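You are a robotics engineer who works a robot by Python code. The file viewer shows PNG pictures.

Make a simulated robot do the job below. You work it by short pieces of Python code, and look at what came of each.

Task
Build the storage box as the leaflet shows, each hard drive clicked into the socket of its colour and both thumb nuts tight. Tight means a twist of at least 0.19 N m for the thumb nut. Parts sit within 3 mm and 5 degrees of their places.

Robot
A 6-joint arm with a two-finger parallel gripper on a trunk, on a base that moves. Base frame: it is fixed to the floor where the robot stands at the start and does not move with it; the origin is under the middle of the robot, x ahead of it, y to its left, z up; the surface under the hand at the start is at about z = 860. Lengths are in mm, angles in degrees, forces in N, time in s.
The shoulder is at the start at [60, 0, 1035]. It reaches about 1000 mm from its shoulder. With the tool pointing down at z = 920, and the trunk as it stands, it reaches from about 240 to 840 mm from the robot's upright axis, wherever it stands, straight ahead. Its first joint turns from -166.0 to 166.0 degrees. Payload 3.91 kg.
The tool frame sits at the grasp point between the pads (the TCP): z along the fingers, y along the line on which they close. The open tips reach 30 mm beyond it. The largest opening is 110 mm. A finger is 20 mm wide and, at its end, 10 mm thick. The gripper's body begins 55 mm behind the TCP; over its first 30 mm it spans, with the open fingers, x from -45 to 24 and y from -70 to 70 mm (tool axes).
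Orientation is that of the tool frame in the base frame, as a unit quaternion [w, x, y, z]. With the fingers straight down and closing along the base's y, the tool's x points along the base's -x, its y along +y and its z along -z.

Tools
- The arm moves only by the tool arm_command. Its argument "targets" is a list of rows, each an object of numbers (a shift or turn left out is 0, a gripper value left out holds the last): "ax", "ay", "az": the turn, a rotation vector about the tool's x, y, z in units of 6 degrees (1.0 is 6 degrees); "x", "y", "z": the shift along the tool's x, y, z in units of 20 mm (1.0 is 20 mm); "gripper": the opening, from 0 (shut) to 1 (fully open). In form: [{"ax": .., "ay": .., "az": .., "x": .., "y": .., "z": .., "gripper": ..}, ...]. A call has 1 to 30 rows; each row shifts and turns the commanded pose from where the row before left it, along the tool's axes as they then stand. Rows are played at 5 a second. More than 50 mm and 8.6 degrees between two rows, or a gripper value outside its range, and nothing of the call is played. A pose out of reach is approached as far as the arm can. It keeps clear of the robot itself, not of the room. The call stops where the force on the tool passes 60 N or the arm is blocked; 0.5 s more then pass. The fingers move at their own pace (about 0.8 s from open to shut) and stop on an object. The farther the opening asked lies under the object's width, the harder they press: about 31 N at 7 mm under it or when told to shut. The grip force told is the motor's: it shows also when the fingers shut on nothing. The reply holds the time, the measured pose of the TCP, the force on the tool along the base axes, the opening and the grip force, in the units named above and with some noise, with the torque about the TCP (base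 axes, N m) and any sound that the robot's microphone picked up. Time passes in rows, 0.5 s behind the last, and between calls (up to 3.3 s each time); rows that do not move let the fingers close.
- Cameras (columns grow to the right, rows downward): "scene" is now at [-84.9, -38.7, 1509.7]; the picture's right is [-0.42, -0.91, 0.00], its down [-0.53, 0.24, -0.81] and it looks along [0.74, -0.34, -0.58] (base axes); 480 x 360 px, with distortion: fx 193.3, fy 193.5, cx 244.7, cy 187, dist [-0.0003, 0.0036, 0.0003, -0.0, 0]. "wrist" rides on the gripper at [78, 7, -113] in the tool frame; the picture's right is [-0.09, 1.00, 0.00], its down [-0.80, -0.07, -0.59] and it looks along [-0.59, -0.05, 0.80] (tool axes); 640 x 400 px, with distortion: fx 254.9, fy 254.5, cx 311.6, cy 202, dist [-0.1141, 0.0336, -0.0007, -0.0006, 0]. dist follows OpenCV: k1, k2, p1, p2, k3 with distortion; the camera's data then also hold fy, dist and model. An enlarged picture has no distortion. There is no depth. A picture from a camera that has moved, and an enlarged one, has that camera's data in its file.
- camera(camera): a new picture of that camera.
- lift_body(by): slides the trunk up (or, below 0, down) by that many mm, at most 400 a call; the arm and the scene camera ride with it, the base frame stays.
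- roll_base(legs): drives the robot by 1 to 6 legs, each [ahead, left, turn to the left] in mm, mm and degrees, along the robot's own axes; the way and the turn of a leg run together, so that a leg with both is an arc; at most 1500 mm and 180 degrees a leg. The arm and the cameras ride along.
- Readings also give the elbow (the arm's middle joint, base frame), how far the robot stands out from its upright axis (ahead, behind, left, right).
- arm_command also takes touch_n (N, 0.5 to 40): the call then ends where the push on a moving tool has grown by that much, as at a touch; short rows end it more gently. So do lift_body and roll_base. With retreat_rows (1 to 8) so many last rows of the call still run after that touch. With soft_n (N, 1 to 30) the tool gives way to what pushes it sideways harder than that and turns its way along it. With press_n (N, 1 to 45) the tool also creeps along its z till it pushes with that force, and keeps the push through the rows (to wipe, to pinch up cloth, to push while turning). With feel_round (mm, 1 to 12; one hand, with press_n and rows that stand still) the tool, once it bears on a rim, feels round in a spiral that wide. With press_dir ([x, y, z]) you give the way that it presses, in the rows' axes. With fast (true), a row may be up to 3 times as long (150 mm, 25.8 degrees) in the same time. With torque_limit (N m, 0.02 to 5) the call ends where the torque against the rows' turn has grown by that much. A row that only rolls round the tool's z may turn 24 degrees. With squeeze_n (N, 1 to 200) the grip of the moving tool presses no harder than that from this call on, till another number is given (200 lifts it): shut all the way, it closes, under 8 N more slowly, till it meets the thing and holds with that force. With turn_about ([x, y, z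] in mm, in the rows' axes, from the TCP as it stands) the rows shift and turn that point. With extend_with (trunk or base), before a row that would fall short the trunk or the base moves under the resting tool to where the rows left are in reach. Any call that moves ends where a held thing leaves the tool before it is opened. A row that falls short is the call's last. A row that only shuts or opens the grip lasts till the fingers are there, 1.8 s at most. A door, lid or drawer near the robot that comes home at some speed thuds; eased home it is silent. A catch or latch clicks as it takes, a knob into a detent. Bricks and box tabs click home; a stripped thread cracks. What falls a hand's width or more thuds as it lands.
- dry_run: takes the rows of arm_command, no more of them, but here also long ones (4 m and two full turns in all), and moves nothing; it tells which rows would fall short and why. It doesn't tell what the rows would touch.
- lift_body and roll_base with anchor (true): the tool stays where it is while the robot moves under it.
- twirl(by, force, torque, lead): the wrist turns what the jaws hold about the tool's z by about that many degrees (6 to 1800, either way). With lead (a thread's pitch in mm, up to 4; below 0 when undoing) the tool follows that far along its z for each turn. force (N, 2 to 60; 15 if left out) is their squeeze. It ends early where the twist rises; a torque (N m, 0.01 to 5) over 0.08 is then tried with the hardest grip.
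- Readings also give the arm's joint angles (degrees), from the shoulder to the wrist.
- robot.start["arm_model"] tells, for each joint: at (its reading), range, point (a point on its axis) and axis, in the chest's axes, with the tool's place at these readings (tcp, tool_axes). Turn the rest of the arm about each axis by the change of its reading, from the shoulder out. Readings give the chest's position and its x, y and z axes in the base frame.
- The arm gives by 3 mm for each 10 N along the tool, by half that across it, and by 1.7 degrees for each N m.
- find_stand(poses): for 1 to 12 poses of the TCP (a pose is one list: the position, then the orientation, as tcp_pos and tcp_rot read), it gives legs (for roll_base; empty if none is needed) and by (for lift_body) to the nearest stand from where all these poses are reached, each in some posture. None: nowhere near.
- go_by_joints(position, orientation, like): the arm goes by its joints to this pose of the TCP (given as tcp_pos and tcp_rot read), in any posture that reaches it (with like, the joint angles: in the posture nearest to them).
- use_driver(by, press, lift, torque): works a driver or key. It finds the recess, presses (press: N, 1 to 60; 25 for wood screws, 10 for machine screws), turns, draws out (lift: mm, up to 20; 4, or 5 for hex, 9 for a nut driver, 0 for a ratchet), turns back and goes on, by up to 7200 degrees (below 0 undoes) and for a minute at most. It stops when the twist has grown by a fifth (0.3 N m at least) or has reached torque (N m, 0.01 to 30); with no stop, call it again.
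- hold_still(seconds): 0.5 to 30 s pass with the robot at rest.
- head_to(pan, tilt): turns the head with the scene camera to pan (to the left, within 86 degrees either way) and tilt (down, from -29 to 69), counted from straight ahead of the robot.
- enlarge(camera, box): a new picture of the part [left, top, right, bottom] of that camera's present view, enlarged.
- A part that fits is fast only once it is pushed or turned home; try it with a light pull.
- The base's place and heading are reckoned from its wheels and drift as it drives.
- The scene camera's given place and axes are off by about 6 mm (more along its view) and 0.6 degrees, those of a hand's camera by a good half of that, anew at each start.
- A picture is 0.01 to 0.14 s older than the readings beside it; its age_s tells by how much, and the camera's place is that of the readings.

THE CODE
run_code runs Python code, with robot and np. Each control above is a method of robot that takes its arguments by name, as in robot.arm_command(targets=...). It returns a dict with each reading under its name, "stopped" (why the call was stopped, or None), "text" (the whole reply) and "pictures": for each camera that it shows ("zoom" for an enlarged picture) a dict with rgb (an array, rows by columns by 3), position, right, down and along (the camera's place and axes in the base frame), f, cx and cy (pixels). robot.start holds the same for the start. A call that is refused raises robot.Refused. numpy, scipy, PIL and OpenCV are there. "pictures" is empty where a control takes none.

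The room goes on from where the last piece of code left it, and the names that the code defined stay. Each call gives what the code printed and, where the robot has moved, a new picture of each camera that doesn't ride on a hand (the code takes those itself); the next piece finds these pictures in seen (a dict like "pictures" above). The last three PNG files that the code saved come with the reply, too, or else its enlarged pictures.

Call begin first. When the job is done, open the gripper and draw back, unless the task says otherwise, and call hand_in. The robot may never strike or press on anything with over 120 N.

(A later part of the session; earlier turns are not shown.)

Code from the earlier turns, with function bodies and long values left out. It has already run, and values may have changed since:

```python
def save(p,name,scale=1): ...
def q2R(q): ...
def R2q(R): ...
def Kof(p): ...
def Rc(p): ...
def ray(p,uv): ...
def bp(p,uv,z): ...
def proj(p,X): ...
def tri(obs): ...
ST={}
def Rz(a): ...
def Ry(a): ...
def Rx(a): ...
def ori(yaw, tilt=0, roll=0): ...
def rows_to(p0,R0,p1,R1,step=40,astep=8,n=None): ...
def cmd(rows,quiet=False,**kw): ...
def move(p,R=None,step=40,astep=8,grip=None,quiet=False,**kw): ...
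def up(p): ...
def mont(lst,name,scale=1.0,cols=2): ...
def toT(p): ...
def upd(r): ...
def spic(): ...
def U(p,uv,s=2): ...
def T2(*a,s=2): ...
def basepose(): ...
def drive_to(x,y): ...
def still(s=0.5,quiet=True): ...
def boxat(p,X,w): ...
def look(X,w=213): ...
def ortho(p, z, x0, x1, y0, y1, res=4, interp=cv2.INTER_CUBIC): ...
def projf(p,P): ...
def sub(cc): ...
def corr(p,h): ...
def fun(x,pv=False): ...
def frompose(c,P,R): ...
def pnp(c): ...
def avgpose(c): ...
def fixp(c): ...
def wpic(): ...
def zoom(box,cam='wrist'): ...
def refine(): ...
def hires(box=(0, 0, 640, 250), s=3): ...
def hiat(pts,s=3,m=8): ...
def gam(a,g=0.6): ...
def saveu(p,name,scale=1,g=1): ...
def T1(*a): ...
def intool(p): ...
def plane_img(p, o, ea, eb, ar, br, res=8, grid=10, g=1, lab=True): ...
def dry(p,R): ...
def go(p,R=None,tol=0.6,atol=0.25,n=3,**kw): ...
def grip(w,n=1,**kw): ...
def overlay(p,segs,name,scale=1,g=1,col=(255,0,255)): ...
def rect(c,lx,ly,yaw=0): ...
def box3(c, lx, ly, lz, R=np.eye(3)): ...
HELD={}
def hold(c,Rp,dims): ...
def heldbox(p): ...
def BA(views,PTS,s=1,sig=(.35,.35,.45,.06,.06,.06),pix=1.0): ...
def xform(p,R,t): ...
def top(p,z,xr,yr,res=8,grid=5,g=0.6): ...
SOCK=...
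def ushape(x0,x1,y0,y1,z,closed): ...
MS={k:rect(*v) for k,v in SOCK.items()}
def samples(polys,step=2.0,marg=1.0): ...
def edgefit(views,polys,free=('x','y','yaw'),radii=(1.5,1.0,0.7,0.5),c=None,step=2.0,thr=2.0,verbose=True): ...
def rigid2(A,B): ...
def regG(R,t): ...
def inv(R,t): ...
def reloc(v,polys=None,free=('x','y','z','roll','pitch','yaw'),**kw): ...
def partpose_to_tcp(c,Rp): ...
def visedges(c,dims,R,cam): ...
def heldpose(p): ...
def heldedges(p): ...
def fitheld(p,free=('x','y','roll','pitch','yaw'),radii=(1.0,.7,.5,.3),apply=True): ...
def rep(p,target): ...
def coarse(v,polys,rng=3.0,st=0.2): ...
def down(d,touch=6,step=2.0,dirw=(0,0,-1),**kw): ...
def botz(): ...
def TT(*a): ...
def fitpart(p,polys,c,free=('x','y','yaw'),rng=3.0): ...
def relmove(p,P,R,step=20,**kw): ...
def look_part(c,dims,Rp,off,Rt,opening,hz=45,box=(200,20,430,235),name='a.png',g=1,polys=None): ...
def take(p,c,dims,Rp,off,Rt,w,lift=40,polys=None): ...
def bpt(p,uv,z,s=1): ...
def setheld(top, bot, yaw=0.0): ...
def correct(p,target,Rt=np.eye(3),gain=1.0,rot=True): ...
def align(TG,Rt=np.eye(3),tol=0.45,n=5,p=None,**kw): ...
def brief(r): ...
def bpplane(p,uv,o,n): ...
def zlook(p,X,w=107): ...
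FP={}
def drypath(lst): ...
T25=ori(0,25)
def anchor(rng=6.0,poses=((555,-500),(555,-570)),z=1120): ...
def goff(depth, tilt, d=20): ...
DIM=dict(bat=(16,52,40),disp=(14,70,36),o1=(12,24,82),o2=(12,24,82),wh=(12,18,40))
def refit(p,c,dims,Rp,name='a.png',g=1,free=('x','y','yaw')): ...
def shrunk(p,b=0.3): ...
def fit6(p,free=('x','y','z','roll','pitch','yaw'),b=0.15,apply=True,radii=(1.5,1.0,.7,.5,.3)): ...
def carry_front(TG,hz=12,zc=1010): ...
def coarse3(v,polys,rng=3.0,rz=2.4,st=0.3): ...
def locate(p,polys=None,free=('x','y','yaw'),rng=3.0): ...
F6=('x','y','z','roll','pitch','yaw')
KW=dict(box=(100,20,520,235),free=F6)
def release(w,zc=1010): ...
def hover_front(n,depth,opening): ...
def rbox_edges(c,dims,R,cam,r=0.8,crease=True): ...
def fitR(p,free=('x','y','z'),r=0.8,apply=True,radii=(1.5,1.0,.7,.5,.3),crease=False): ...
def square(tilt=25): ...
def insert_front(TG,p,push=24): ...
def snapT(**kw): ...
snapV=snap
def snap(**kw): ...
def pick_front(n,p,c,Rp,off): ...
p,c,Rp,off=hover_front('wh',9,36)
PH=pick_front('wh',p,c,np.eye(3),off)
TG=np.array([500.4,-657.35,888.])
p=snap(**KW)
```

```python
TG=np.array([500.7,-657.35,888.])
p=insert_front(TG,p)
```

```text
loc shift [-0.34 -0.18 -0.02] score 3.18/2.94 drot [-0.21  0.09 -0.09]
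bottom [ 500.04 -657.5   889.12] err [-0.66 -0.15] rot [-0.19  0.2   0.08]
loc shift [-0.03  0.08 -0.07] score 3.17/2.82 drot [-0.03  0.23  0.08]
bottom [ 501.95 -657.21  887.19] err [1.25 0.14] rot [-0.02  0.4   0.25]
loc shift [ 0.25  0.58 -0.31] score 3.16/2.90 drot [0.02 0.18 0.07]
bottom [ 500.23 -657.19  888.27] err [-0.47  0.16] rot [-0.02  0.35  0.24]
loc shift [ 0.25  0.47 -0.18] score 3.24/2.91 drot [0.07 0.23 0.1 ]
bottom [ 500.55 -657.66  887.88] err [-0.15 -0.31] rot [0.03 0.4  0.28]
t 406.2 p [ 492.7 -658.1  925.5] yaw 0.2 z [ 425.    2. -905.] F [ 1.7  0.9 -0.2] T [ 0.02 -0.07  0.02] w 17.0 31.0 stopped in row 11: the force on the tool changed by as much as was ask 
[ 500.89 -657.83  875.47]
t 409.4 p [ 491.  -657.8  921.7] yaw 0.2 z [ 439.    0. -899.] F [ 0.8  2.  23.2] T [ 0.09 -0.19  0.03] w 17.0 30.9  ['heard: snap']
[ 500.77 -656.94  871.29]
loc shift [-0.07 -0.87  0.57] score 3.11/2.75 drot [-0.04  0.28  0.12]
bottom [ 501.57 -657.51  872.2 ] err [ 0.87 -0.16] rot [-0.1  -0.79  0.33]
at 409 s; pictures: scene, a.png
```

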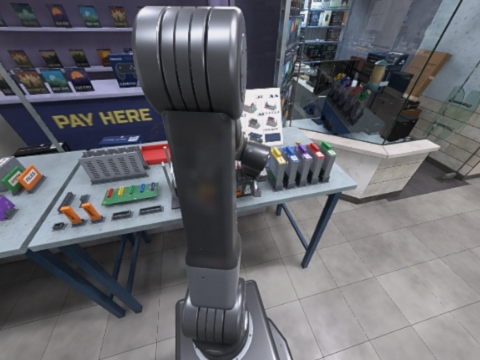

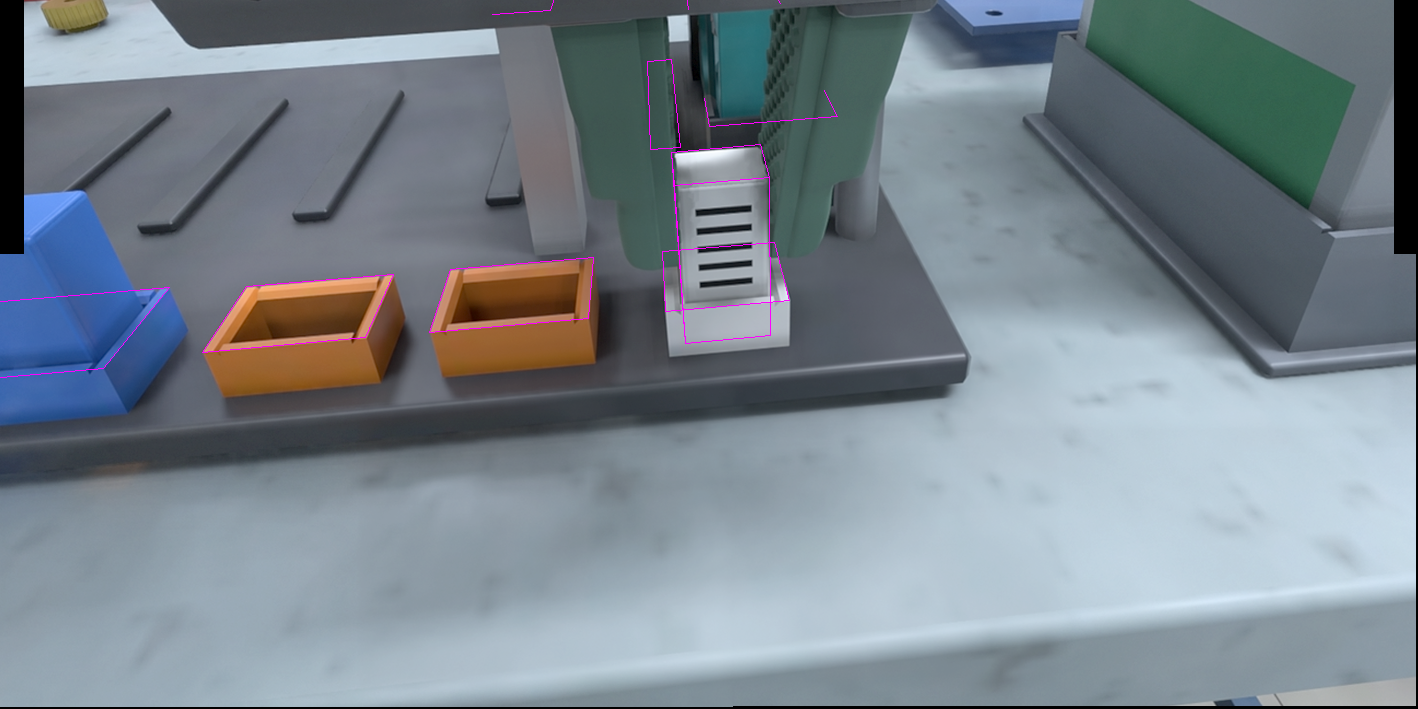

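```python
def relax():
    for i in range(3):
        Fz=ST['F'][2]
        if Fz<4: break
        v=ST['R'].T@np.array([0,0,(Fz-1)*0.26])/20; cmd([dict(x=float(v[0])/2,y=float(v[1])/2,z=float(v[2])/2)]*2+[{},{}])
relax(); release(27,zc=1040)
def hover_front(n,depth,opening,zc=1040):
    d=DIM[n]; c0=FP[n]+[0,0,-0.7]; off=goff(depth,25); Pg=c0+off
    move([475,c0[1],zc],T25,quiet=True,grip=opening); go(Pg+[0,0,38],T25,tol=1,atol=.4)
    p=hires((190,10,440,235),3); c,Rp=refit(p,c0,d,np.eye(3),g=0.7); c[0]=(c[0]+2*c0[0])/3
    return p,c,Rp,off
p,c,Rp,off=hover_front('o2',11,42)
```

```text
t 410.3 p [ 491.3 -657.8  921.7] yaw 0.2 z [ 433.    1. -902.] F [ 1.7 -0.5  9.9] T [ 0.02 -0.19 -0.03] w 17.0 30.6  ['mean force: [1.72, 0.33, 10.37]']
t 411.2 p [ 491.6 -658.   921.8] yaw 0.2 z [ 429.    4. -903.] F [2.4 0.7 4.2] T [ 0.01 -0.09 -0.  ] w 17.0 31.3  ['mean force: [1.9, 0.36, 5.15]']
t 412.1 p [ 492.7 -658.8  921.6] yaw 0.2 z [ 425.    4. -905.] F [1.2 0.  3.9] T [ 0.02 -0.11 -0.04] w 17.0 30.7  ['mean force: [1.82, -0.17, 3.44]']
t 413.0 p [ 492.3 -656.6  920.8] yaw 0.2 z [ 423.    3. -906.] F [ 0.4  0.3 -0.1] T [-0.03  0.03 -0.  ] w 27.2 0.0  ['mean force: [0.41, -0.27, 1.12]']
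t 414.9 p [ 491.6 -657.7  955.8] yaw 0.2 z [ 423.    3. -906.] F [ 0.7 -0.2  0.6] T [ 0.02 -0.   -0.04] w 27.2 0.1  
t 423.0 p [490.3 -41.7 990.8] yaw -0.4 z [ 417.   -2. -909.] F [ 0.7 -0.3  0.3] T [-0.03  0.02 -0.02] w 42.0 0.1  
fit {'x': 0.17, 'y': -0.05, 'yaw': -0.67} n 104 / 104 med 0.08
coarse [-0.8  0.2  0. ] 6.11 5.11
part [497.55 -41.62 945.78] [ 0.    0.   -0.67]
at 423 s; pictures: scene, a.png
```

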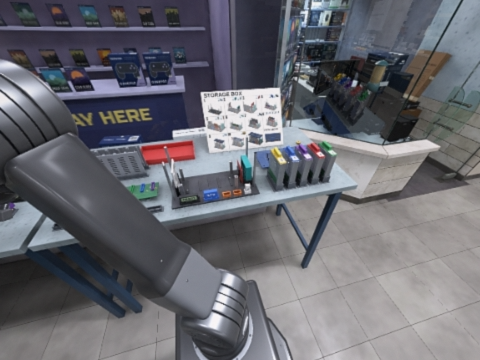

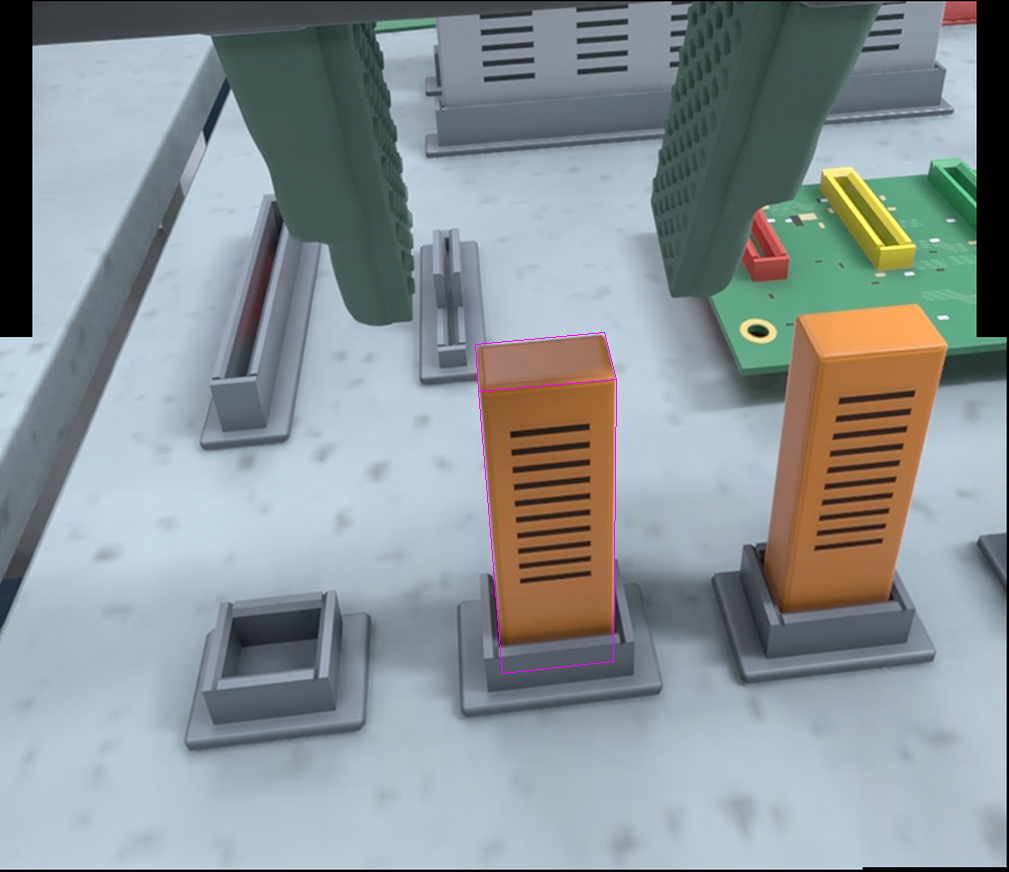

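```python
PH=pick_front('o2',p,c,np.eye(3),off)
TG=np.array([500.7,-614.45,888.])
carry_front(TG,zc=1070)
p=snap(**KW); rep(p,TG); overlay(p,list(MS.values())+heldedges(p),'a.png',1.0,0.7)
```

```text
t 424.9 p [489.9 -41.3 953.4] yaw 0.4 z [ 425.    1. -905.] F [ 0.3  0.3 -0.1] T [0.01 0.01 0.01] w 42.0 0.0  
t 426.0 p [490.5 -42.2 953.9] yaw 0.2 z [ 425.    2. -905.] F [ 0.2  0.5 -0.6] T [ 0.   -0.01 -0.02] w 22.9 31.1  ['mean force: [0.0, -0.05, 0.09]']
held [-3.4   0.76 10.85]
t 428.1 p [488.9 -41.1 985. ] yaw 0.2 z [ 425.    2. -905.] F [-0.5 -0.   0.1] T [-0.01  0.05 -0.02] w 22.9 31.0  
fit {'x': 1.36, 'y': -0.21, 'pitch': 1.45} n 218 / 223 med 0.05
fit {'x': 0.47, 'y': -0.13} n 191 / 223 med 0.06
[-3.82  0.12 11.05]
t 435.7 p [ 492.1 -614.6  990.2] yaw -0.2 z [ 420.   -4. -907.] F [ 0.4  0.6 -0.4] T [ 0.02 -0.   -0.02] w 22.9 31.3  
[12.9, 11.5, 0.0, 103.9, 7.6, 40.4, -16.9]
loc shift [ 0.5  -0.28  0.14] score 2.90/2.86 drot [0.04 0.08 0.16]
bottom [ 501.35 -614.9   900.43] err [ 0.65 -0.45] rot [-0.11  0.23 -0.04]
at 436 s; pictures: scene, b.png, a.png
```

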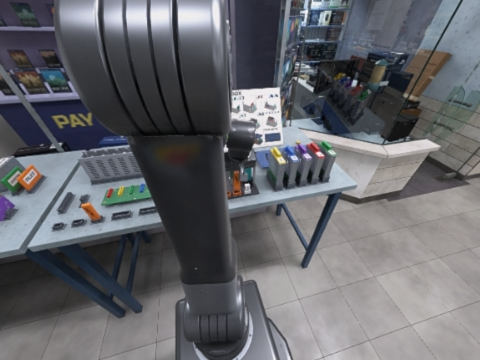

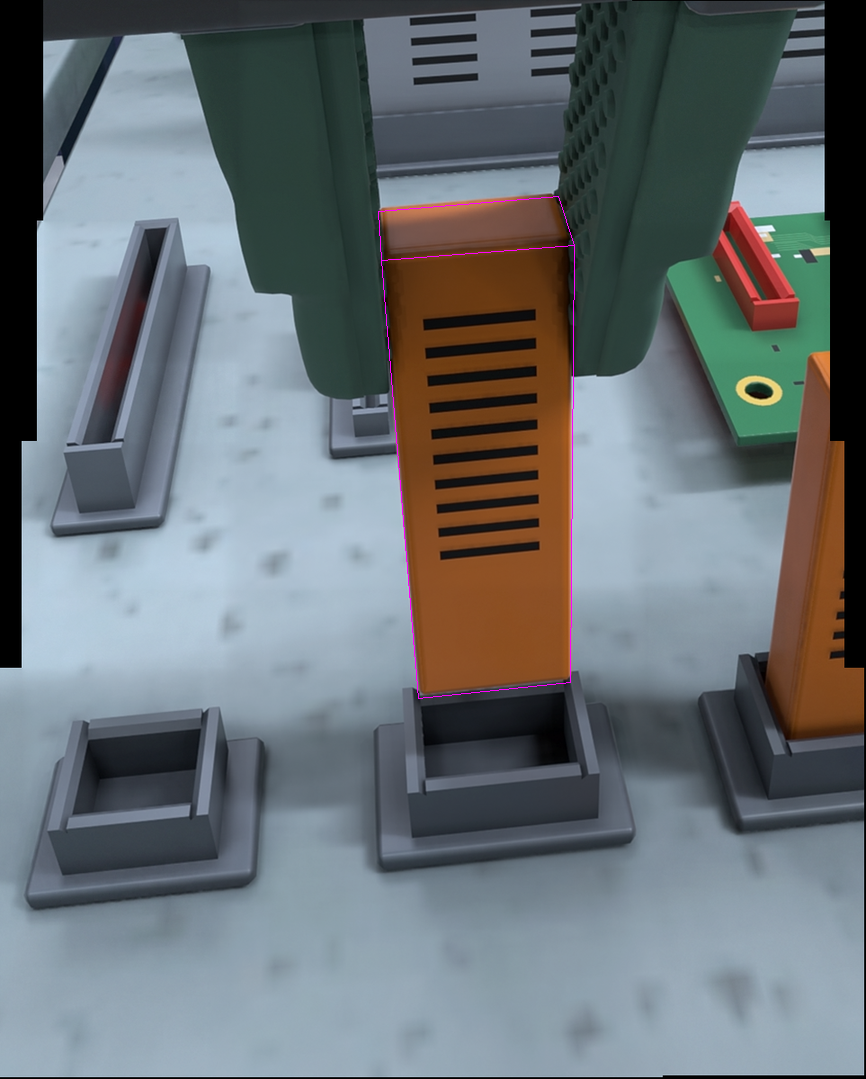

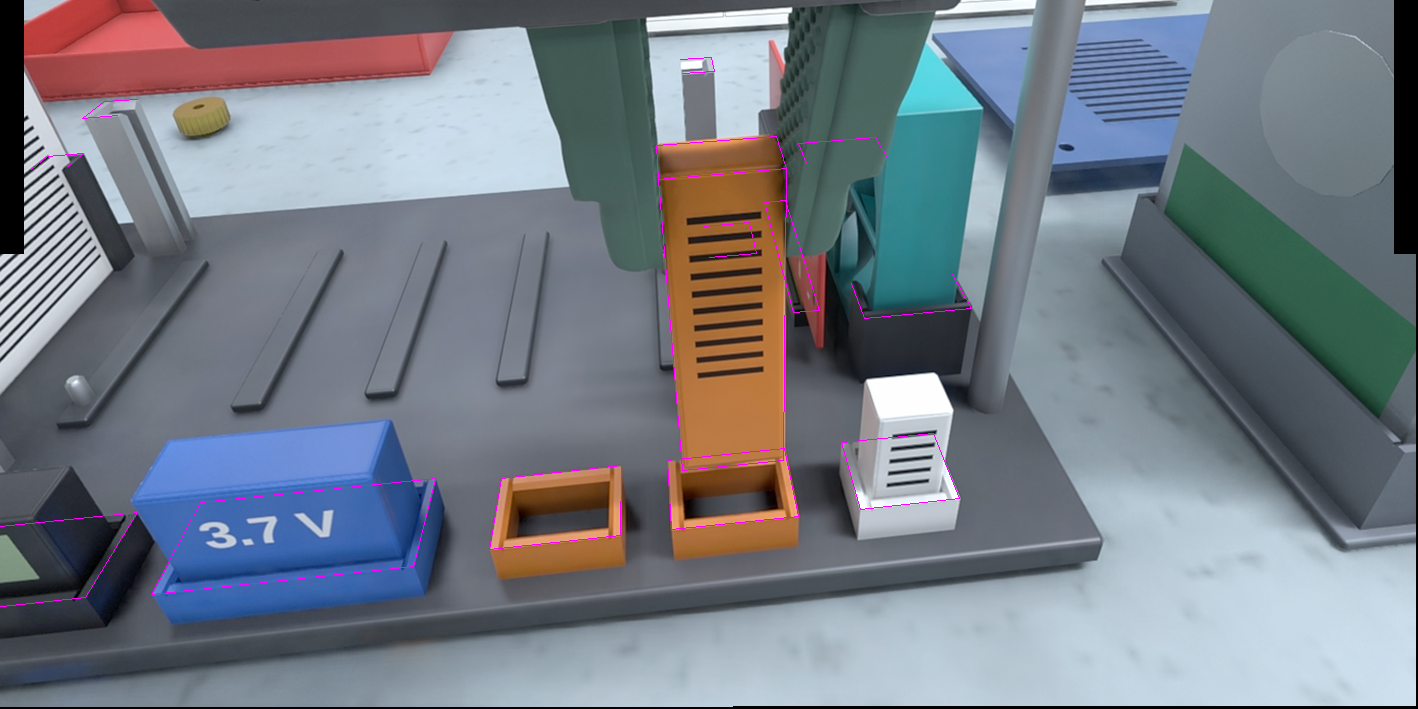

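```python
def insert_front(TG,p,push=20):
    p=align(TG,p=p,**KW)
    r=down(20,touch=8,step=1.5); b=botz(); print(b); heard='snap' in r['text']
    if b[2]<881:
        r=down(18,touch=push if not heard else 12,step=1); print(botz()); heard|='snap' in r['text']
    p=snap(**KW); b,_=rep(p,TG); overlay(p,list(MS.values())+heldedges(p),'a.png',1.0,0.7); print('SNAP',heard); return p,heard
TG=np.array([500.9,-614.45,888.])
p,ok=insert_front(TG,p)
```

```text
loc shift [-0.16 -0.    0.1 ] score 2.84/2.70 drot [0.   0.17 0.02]
bottom [ 500.63 -614.21  887.2 ] err [-0.27  0.24] rot [-0.13  0.24 -0.13]
t 439.6 p [ 492.1 -614.8  966.5] yaw -0.2 z [ 426.   -3. -905.] F [-0.3  1.6  1. ] T [ 0.04  0.03 -0.03] w 22.9 31.4 stopped in row 12: the force on the tool changed by as much as was ask 
[ 499.87 -614.53  875.59]
t 443.1 p [ 491.9 -616.2  961.6] yaw -0.1 z [ 426.   -1. -905.] F [-0.  -1.8  1.3] T [-0.1  -0.03 -0.03] w 22.9 31.1 stopped in row 15: the force on the tool changed by as much as was ask ['heard: snap']
[ 500.61 -614.46  871.42]
loc shift [-0.5  -0.54 -0.22] score 2.91/2.76 drot [-0.23  0.01 -0.02]
bottom [ 501.15 -614.56  871.8 ] err [ 0.25 -0.11] rot [-0.16 -0.11 -0.15]
SNAP True
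at 443 s; pictures: scene, a.png
```

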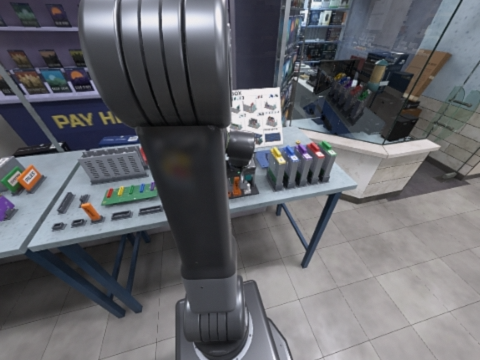

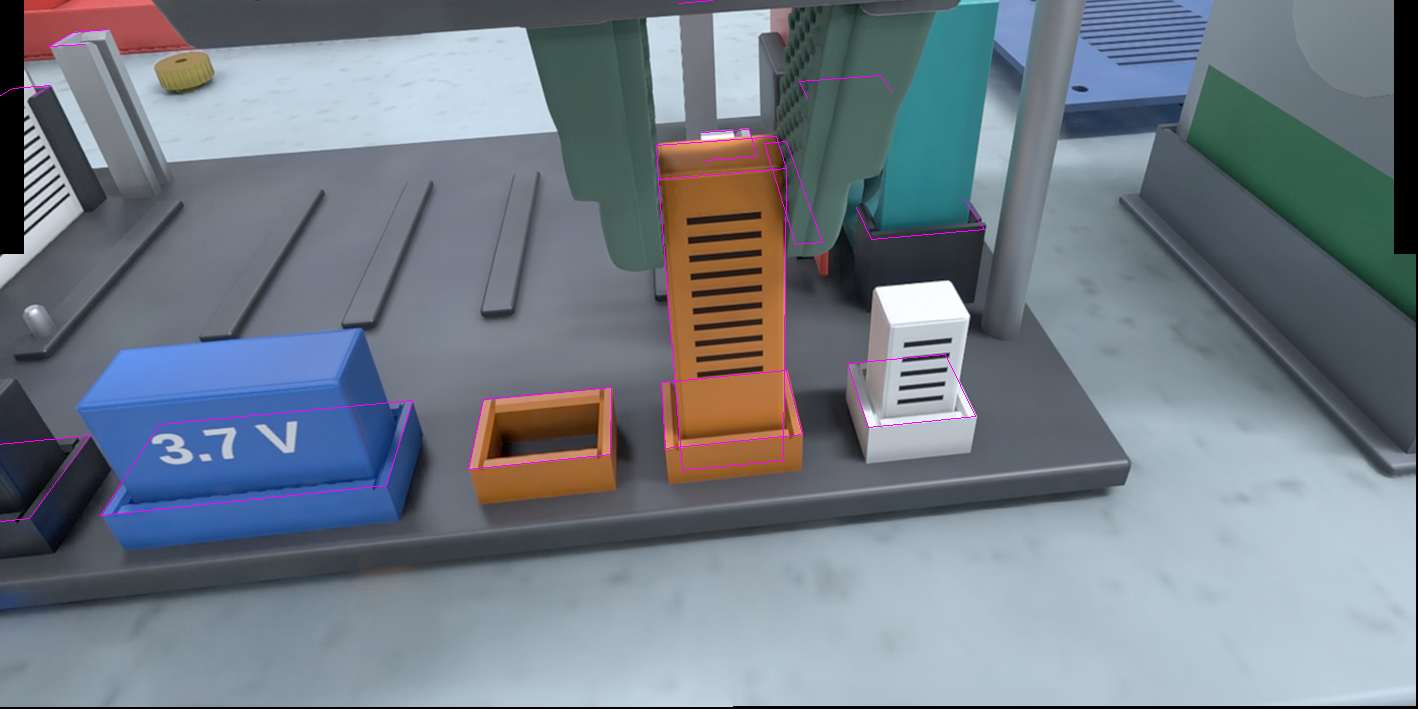

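```python
relax(); release(34,zc=1060)
p,c,Rp,off=hover_front('o1',11,42,zc=1060)
assert np.abs(c[:2]-FP['o1'][:2]).max()<2
PH=pick_front('o1',p,c,np.eye(3),off)
TG=np.array([500.8,-571.5,888.])
carry_front(TG,zc=1070)
p=snap(**KW); rep(p,TG); overlay(p,list(MS.values())+heldedges(p),'a.png',1.0,0.7)
```

```text
t 444.0 p [ 491.3 -613.8  961.1] yaw -0.1 z [ 426.   -1. -905.] F [ 0.1 -0.2 -0.5] T [ 0.06 -0.02  0.01] w 33.6 0.0  ['mean force: [0.43, -0.34, 0.59]']
t 445.8 p [ 493.4 -614.   995.4] yaw -0.1 z [ 426.   -1. -905.] F [ 0.4  0.4 -0.4] T [ 0.01 -0.02 -0.  ] w 33.6 0.1  
t 451.7 p [ 489.9 -102.2  990. ] yaw 0.1 z [ 423.   -1. -906.] F [-0.   0.5 -0.1] T [ 0.01 -0.01  0.  ] w 41.8 0.1  
fit {'x': 0.05, 'y': -0.07, 'yaw': -0.12} n 103 / 104 med 0.06
coarse [-1. -1.  0.] 5.57 4.96
part [ 497.18 -102.66  945.76] [ 0.    0.   -0.12]
t 453.6 p [ 489.3 -102.6  953.5] yaw -0.0 z [ 424.   -3. -906.] F [-0.3  0.   0.8] T [-0.01  0.02 -0.01] w 41.8 0.1  
t 455.0 p [ 489.4 -102.8  953.8] yaw 0.2 z [ 425.    6. -905.] F [-0.4 -0.1  2. ] T [0.07 0.01 0.  ] w 22.8 30.7  ['mean force: [-0.13, 0.46, 1.16]']
held [-4.01 -0.28 10.05]
t 457.1 p [ 490.5 -101.7  982.9] yaw 0.2 z [ 425.    4. -905.] F [-0.5 -0.9 -0. ] T [-0.03 -0.01 -0.  ] w 22.8 30.6  
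fit {'x': 0.63, 'y': -0.27, 'pitch': 0.56} n 210 / 222 med 0.07
fit {'x': 0.28, 'y': -0.24} n 192 / 222 med 0.08
[-4.27  0.   10.17]
t 464.8 p [ 492.  -571.   989.9] yaw 0.2 z [ 419.    2. -908.] F [-0.5 -0.9 -0.5] T [-0.01  0.01  0.04] w 22.8 31.1  
[5.5, 9.9, 0.0, 106.6, 3.3, 38.8, -7.1]
loc shift [-2.18 -0.19 -0.36] score 3.03/2.87 drot [-0.09 -0.35 -0.01]
bottom [ 499.05 -571.25  900.67] err [-1.75  0.25] rot [-0.09 -0.15  0.19]
at 465 s; pictures: scene, b.png, a.png
```

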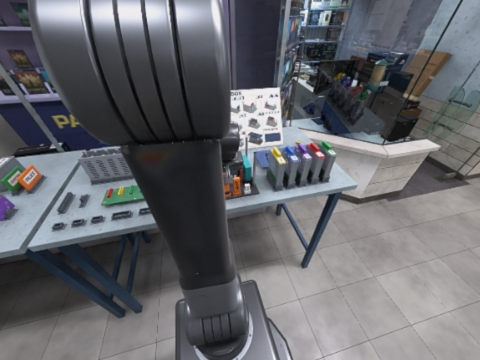

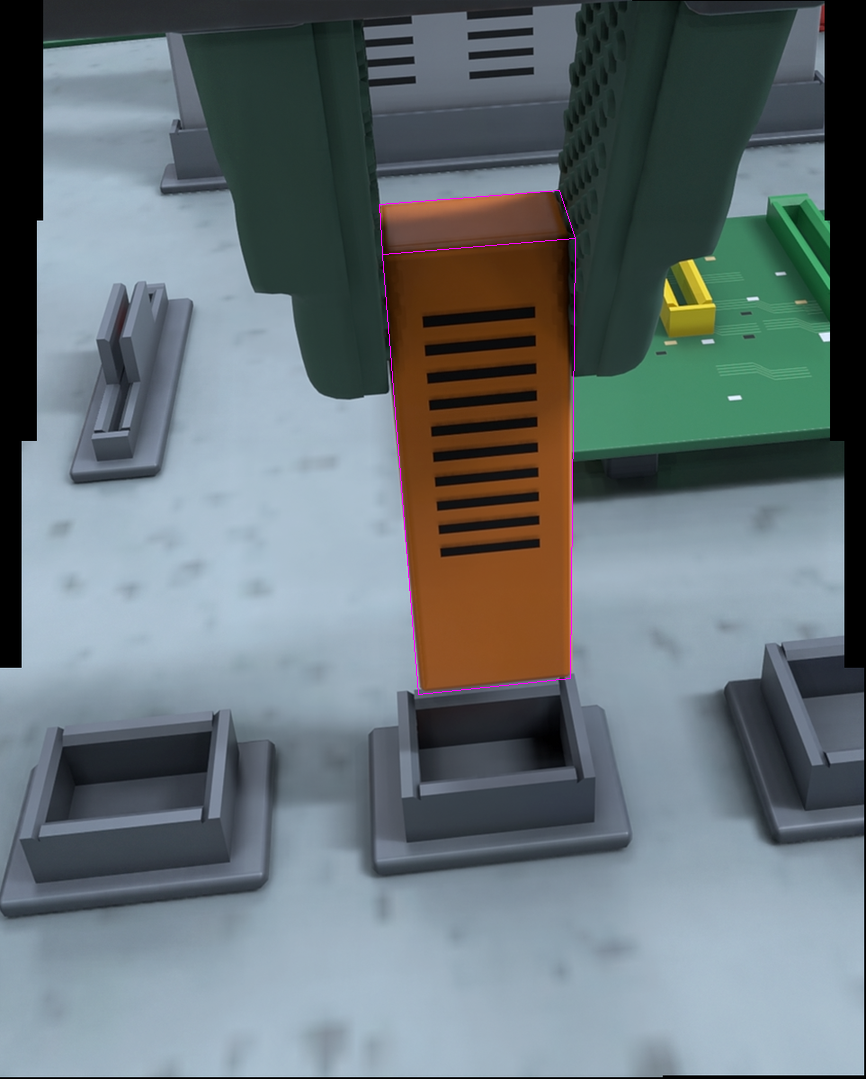

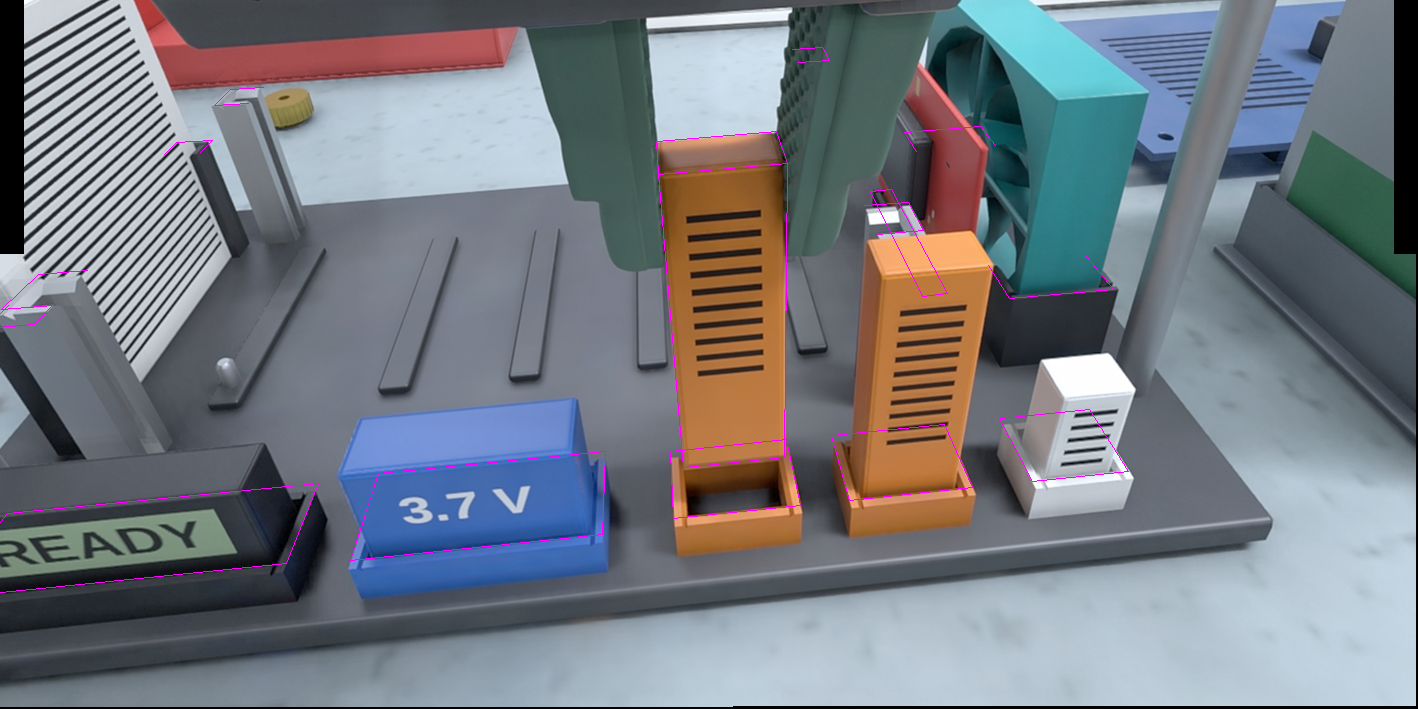

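```python
MF=[]
for k in SOCK:
    v=np.array(MS[k]); lo,hi=v.min(0),v.max(0); z=lo[2]
    MF+=[[[hi[0],lo[1],z],[lo[0],lo[1],z],[lo[0],hi[1],z],[hi[0],hi[1],z]],[[lo[0],lo[1],z],[lo[0],lo[1],871.6],[lo[0],hi[1],871.6],[lo[0],hi[1],z]]]
TOPS=dict(bat=rect((500.4,-509.6,911.4),15.5,51.5),disp=rect((500.4,-426.75,907.4),13.5,69.5),wh=rect((500.4,-657.35,911.4),11.5,17.5),o2=rect((500.4,-614.45,953.4),11.5,23.5),fan=rect((588.3,-674.4,963.4),91.8,24.8))
MF+=list(TOPS.values())+[MS[k] for k in ('gFL','gFR','gBL','gBR','fanF')]
def snapT(**kw):
    p=hires((100,20,520,235),3); p=xform(p,np.eye(3),np.array([0.9,0,0.5])); return locate(p,MF,free=F6,rng=2.1)
p=snap(**KW); rep(p,TG); overlay(p,MF+heldedges(p),'a.png',1.0,0.7)
```

```text
loc shift [ 0.03 -0.44 -1.21] score 3.69/3.36 drot [0.13 0.06 0.07]
bottom [ 500.6  -571.13  899.76] err [-0.2   0.37] rot [0.13 0.27 0.27]
at 465 s; pictures: a.png
```

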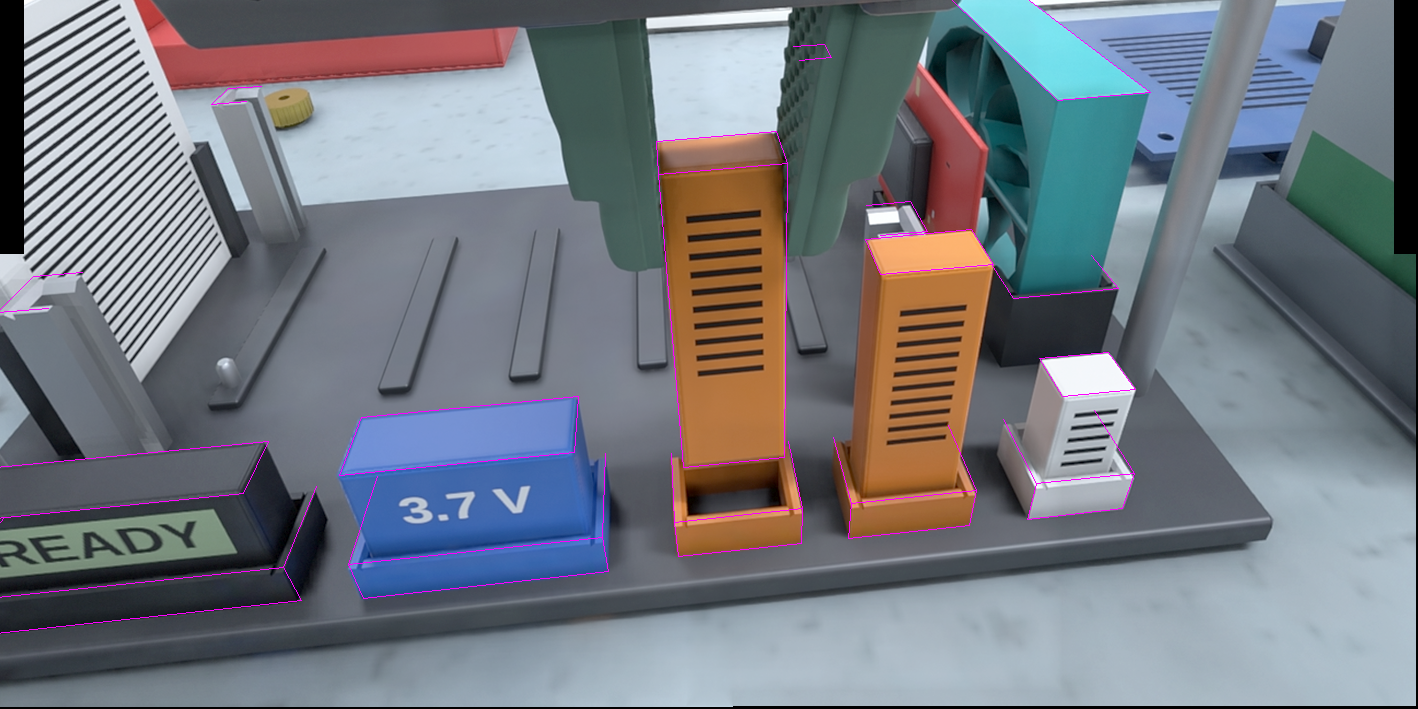

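```python
TG=np.array([500.4,-571.5,888.])
p,ok=insert_front(TG,p); overlay(p,MF+heldedges(p),'a.png',1.0,0.7)
```

```text
loc shift [-0.48 -0.25 -1.12] score 3.67/3.41 drot [0.03 0.1  0.1 ]
bottom [ 500.56 -570.9   887.57] err [0.16 0.6 ] rot [0.04 0.4  0.35]
loc shift [-0.22  0.3  -0.62] score 3.74/3.36 drot [ 0.15 -0.    0.12]
bottom [ 500.59 -572.01  888.11] err [ 0.19 -0.51] rot [ 0.03 -0.15 -0.11]
loc shift [-0.26  0.41 -0.52] score 3.68/3.31 drot [0.14 0.01 0.12]
bottom [ 500.46 -571.93  888.13] err [ 0.06 -0.43] rot [ 0.02 -0.13 -0.11]
t 469.7 p [ 491.4 -571.7  965.3] yaw -0.2 z [ 426.   -3. -905.] F [0.1 0.  0.4] T [0.04 0.   0.05] w 22.8 30.7 stopped in row 12: the force on the tool changed by as much as was ask 
[ 500.09 -571.44  875.43]
t 473.1 p [ 490.4 -571.8  961.2] yaw -0.2 z [ 427.    1. -904.] F [-0.3  0.2  1.2] T [ 0.05  0.03 -0.02] w 22.8 30.9 stopped in row 15: the force on the tool changed by as much as was ask ['heard: snap']
[ 499.42 -572.01  872.01]
loc shift [ 0.2   0.46 -1.5 ] score 3.57/3.31 drot [ 0.05 -0.06  0.05]
bottom [ 500.84 -571.65  871.11] err [ 0.44 -0.15] rot [ 0.14 -0.36 -0.05]
SNAP True
at 473 s; pictures: scene, a.png
```

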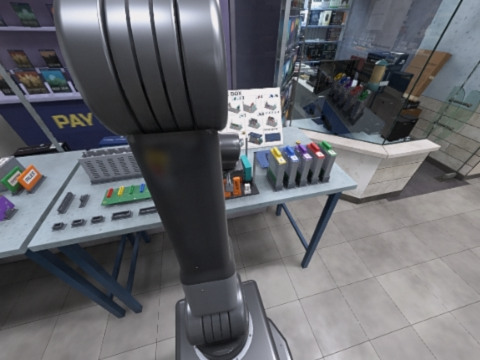

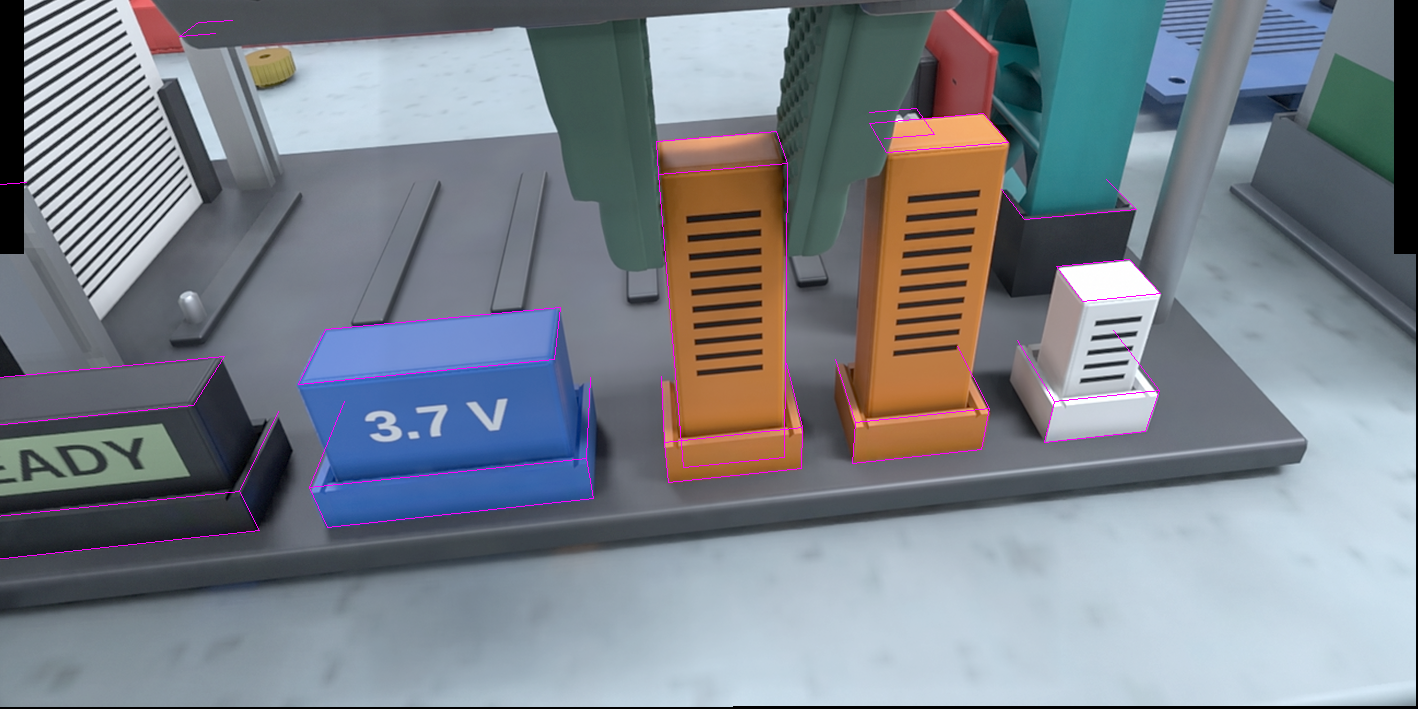

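```python
relax(); release(31,zc=1080)
TOPS['o1']=rect((500.4,-571.5,953.4),11.5,23.5)
move([480,-520,1130],ori(0),quiet=True)
upd(robot.lift_body(by=100)); r=upd(robot.roll_base(legs=[[90,0,0]])); brief(r)
MS0=dict(MS); MS.pop('slot'); MS.update({'t'+k:v for k,v in TOPS.items()})
q=anchor(poses=((565,-490),(565,-540)),z=1100); Q1=q; overlay(q,MS.values(),'a.png',1,0.7); print(basepose())
move([600,-205,1100],ori(0),quiet=True,grip=110); move([600,-205,1010],ori(0),quiet=True); still()
PB=[[555,-95,879],[660,-95,879],[555,-315,879],[660,-315,879]]
P1=hiat(PB,4); saveu(P1,'b.png',1)
move([600,-190,1010],ori(-90),quiet=True); still(); P2=hiat(PB,4)
move([600,-205,1010],ori(0),quiet=True);move([600,-215,1010],ori(90),quiet=True); still(); P3=hiat(PB,4)
move([600,-205,1010],ori(0),quiet=True)
mont([top(P,879.5,(555,665),(-90,-315),5.5,5,0.9) for P in (P1,P2,P3)],'c.png',0.9,1)
```

```text
t 473.8 p [ 491.6 -571.8  960.3] yaw -0.2 z [ 427.    1. -904.] F [-0.6 -0.1  1.2] T [ 0.    0.03 -0.01] w 31.2 0.2  ['mean force: [0.15, 0.19, 1.15]']
t 475.6 p [ 490.8 -570.6  995.7] yaw -0.2 z [ 427.    1. -904.] F [ 0.   0.2 -0.4] T [-0.02 -0.01 -0.01] w 31.2 0.0  
t 481.3 p [ 572.2 -518.1 1229.7] yaw 0.0 z [   -1.    -6. -1000.] F [ 0.9 -0.2  0.4] T [-0.04  0.01 -0.  ] w 31.2 0.0  
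fit {'x': -0.1, 'y': -0.3, 'yaw': 0.22} n 494 / 820 med 0.10
score 3.950668741690725 shift [-0.45  1.1   0.  ] yaw 0.1838854329705312
fit {'x': 0.13, 'y': -0.26, 'yaw': -0.05} n 505 / 820 med 0.09
score 4.284537145562477 shift [-0.33 -0.34  0.  ] yaw 0.05443083940463851
(np.float64(119.13866587349344), np.float64(-477.9021100933202), np.float64(0.9131625686535987))
at 502 s; pictures: scene, a.png, b.png, c.png
```

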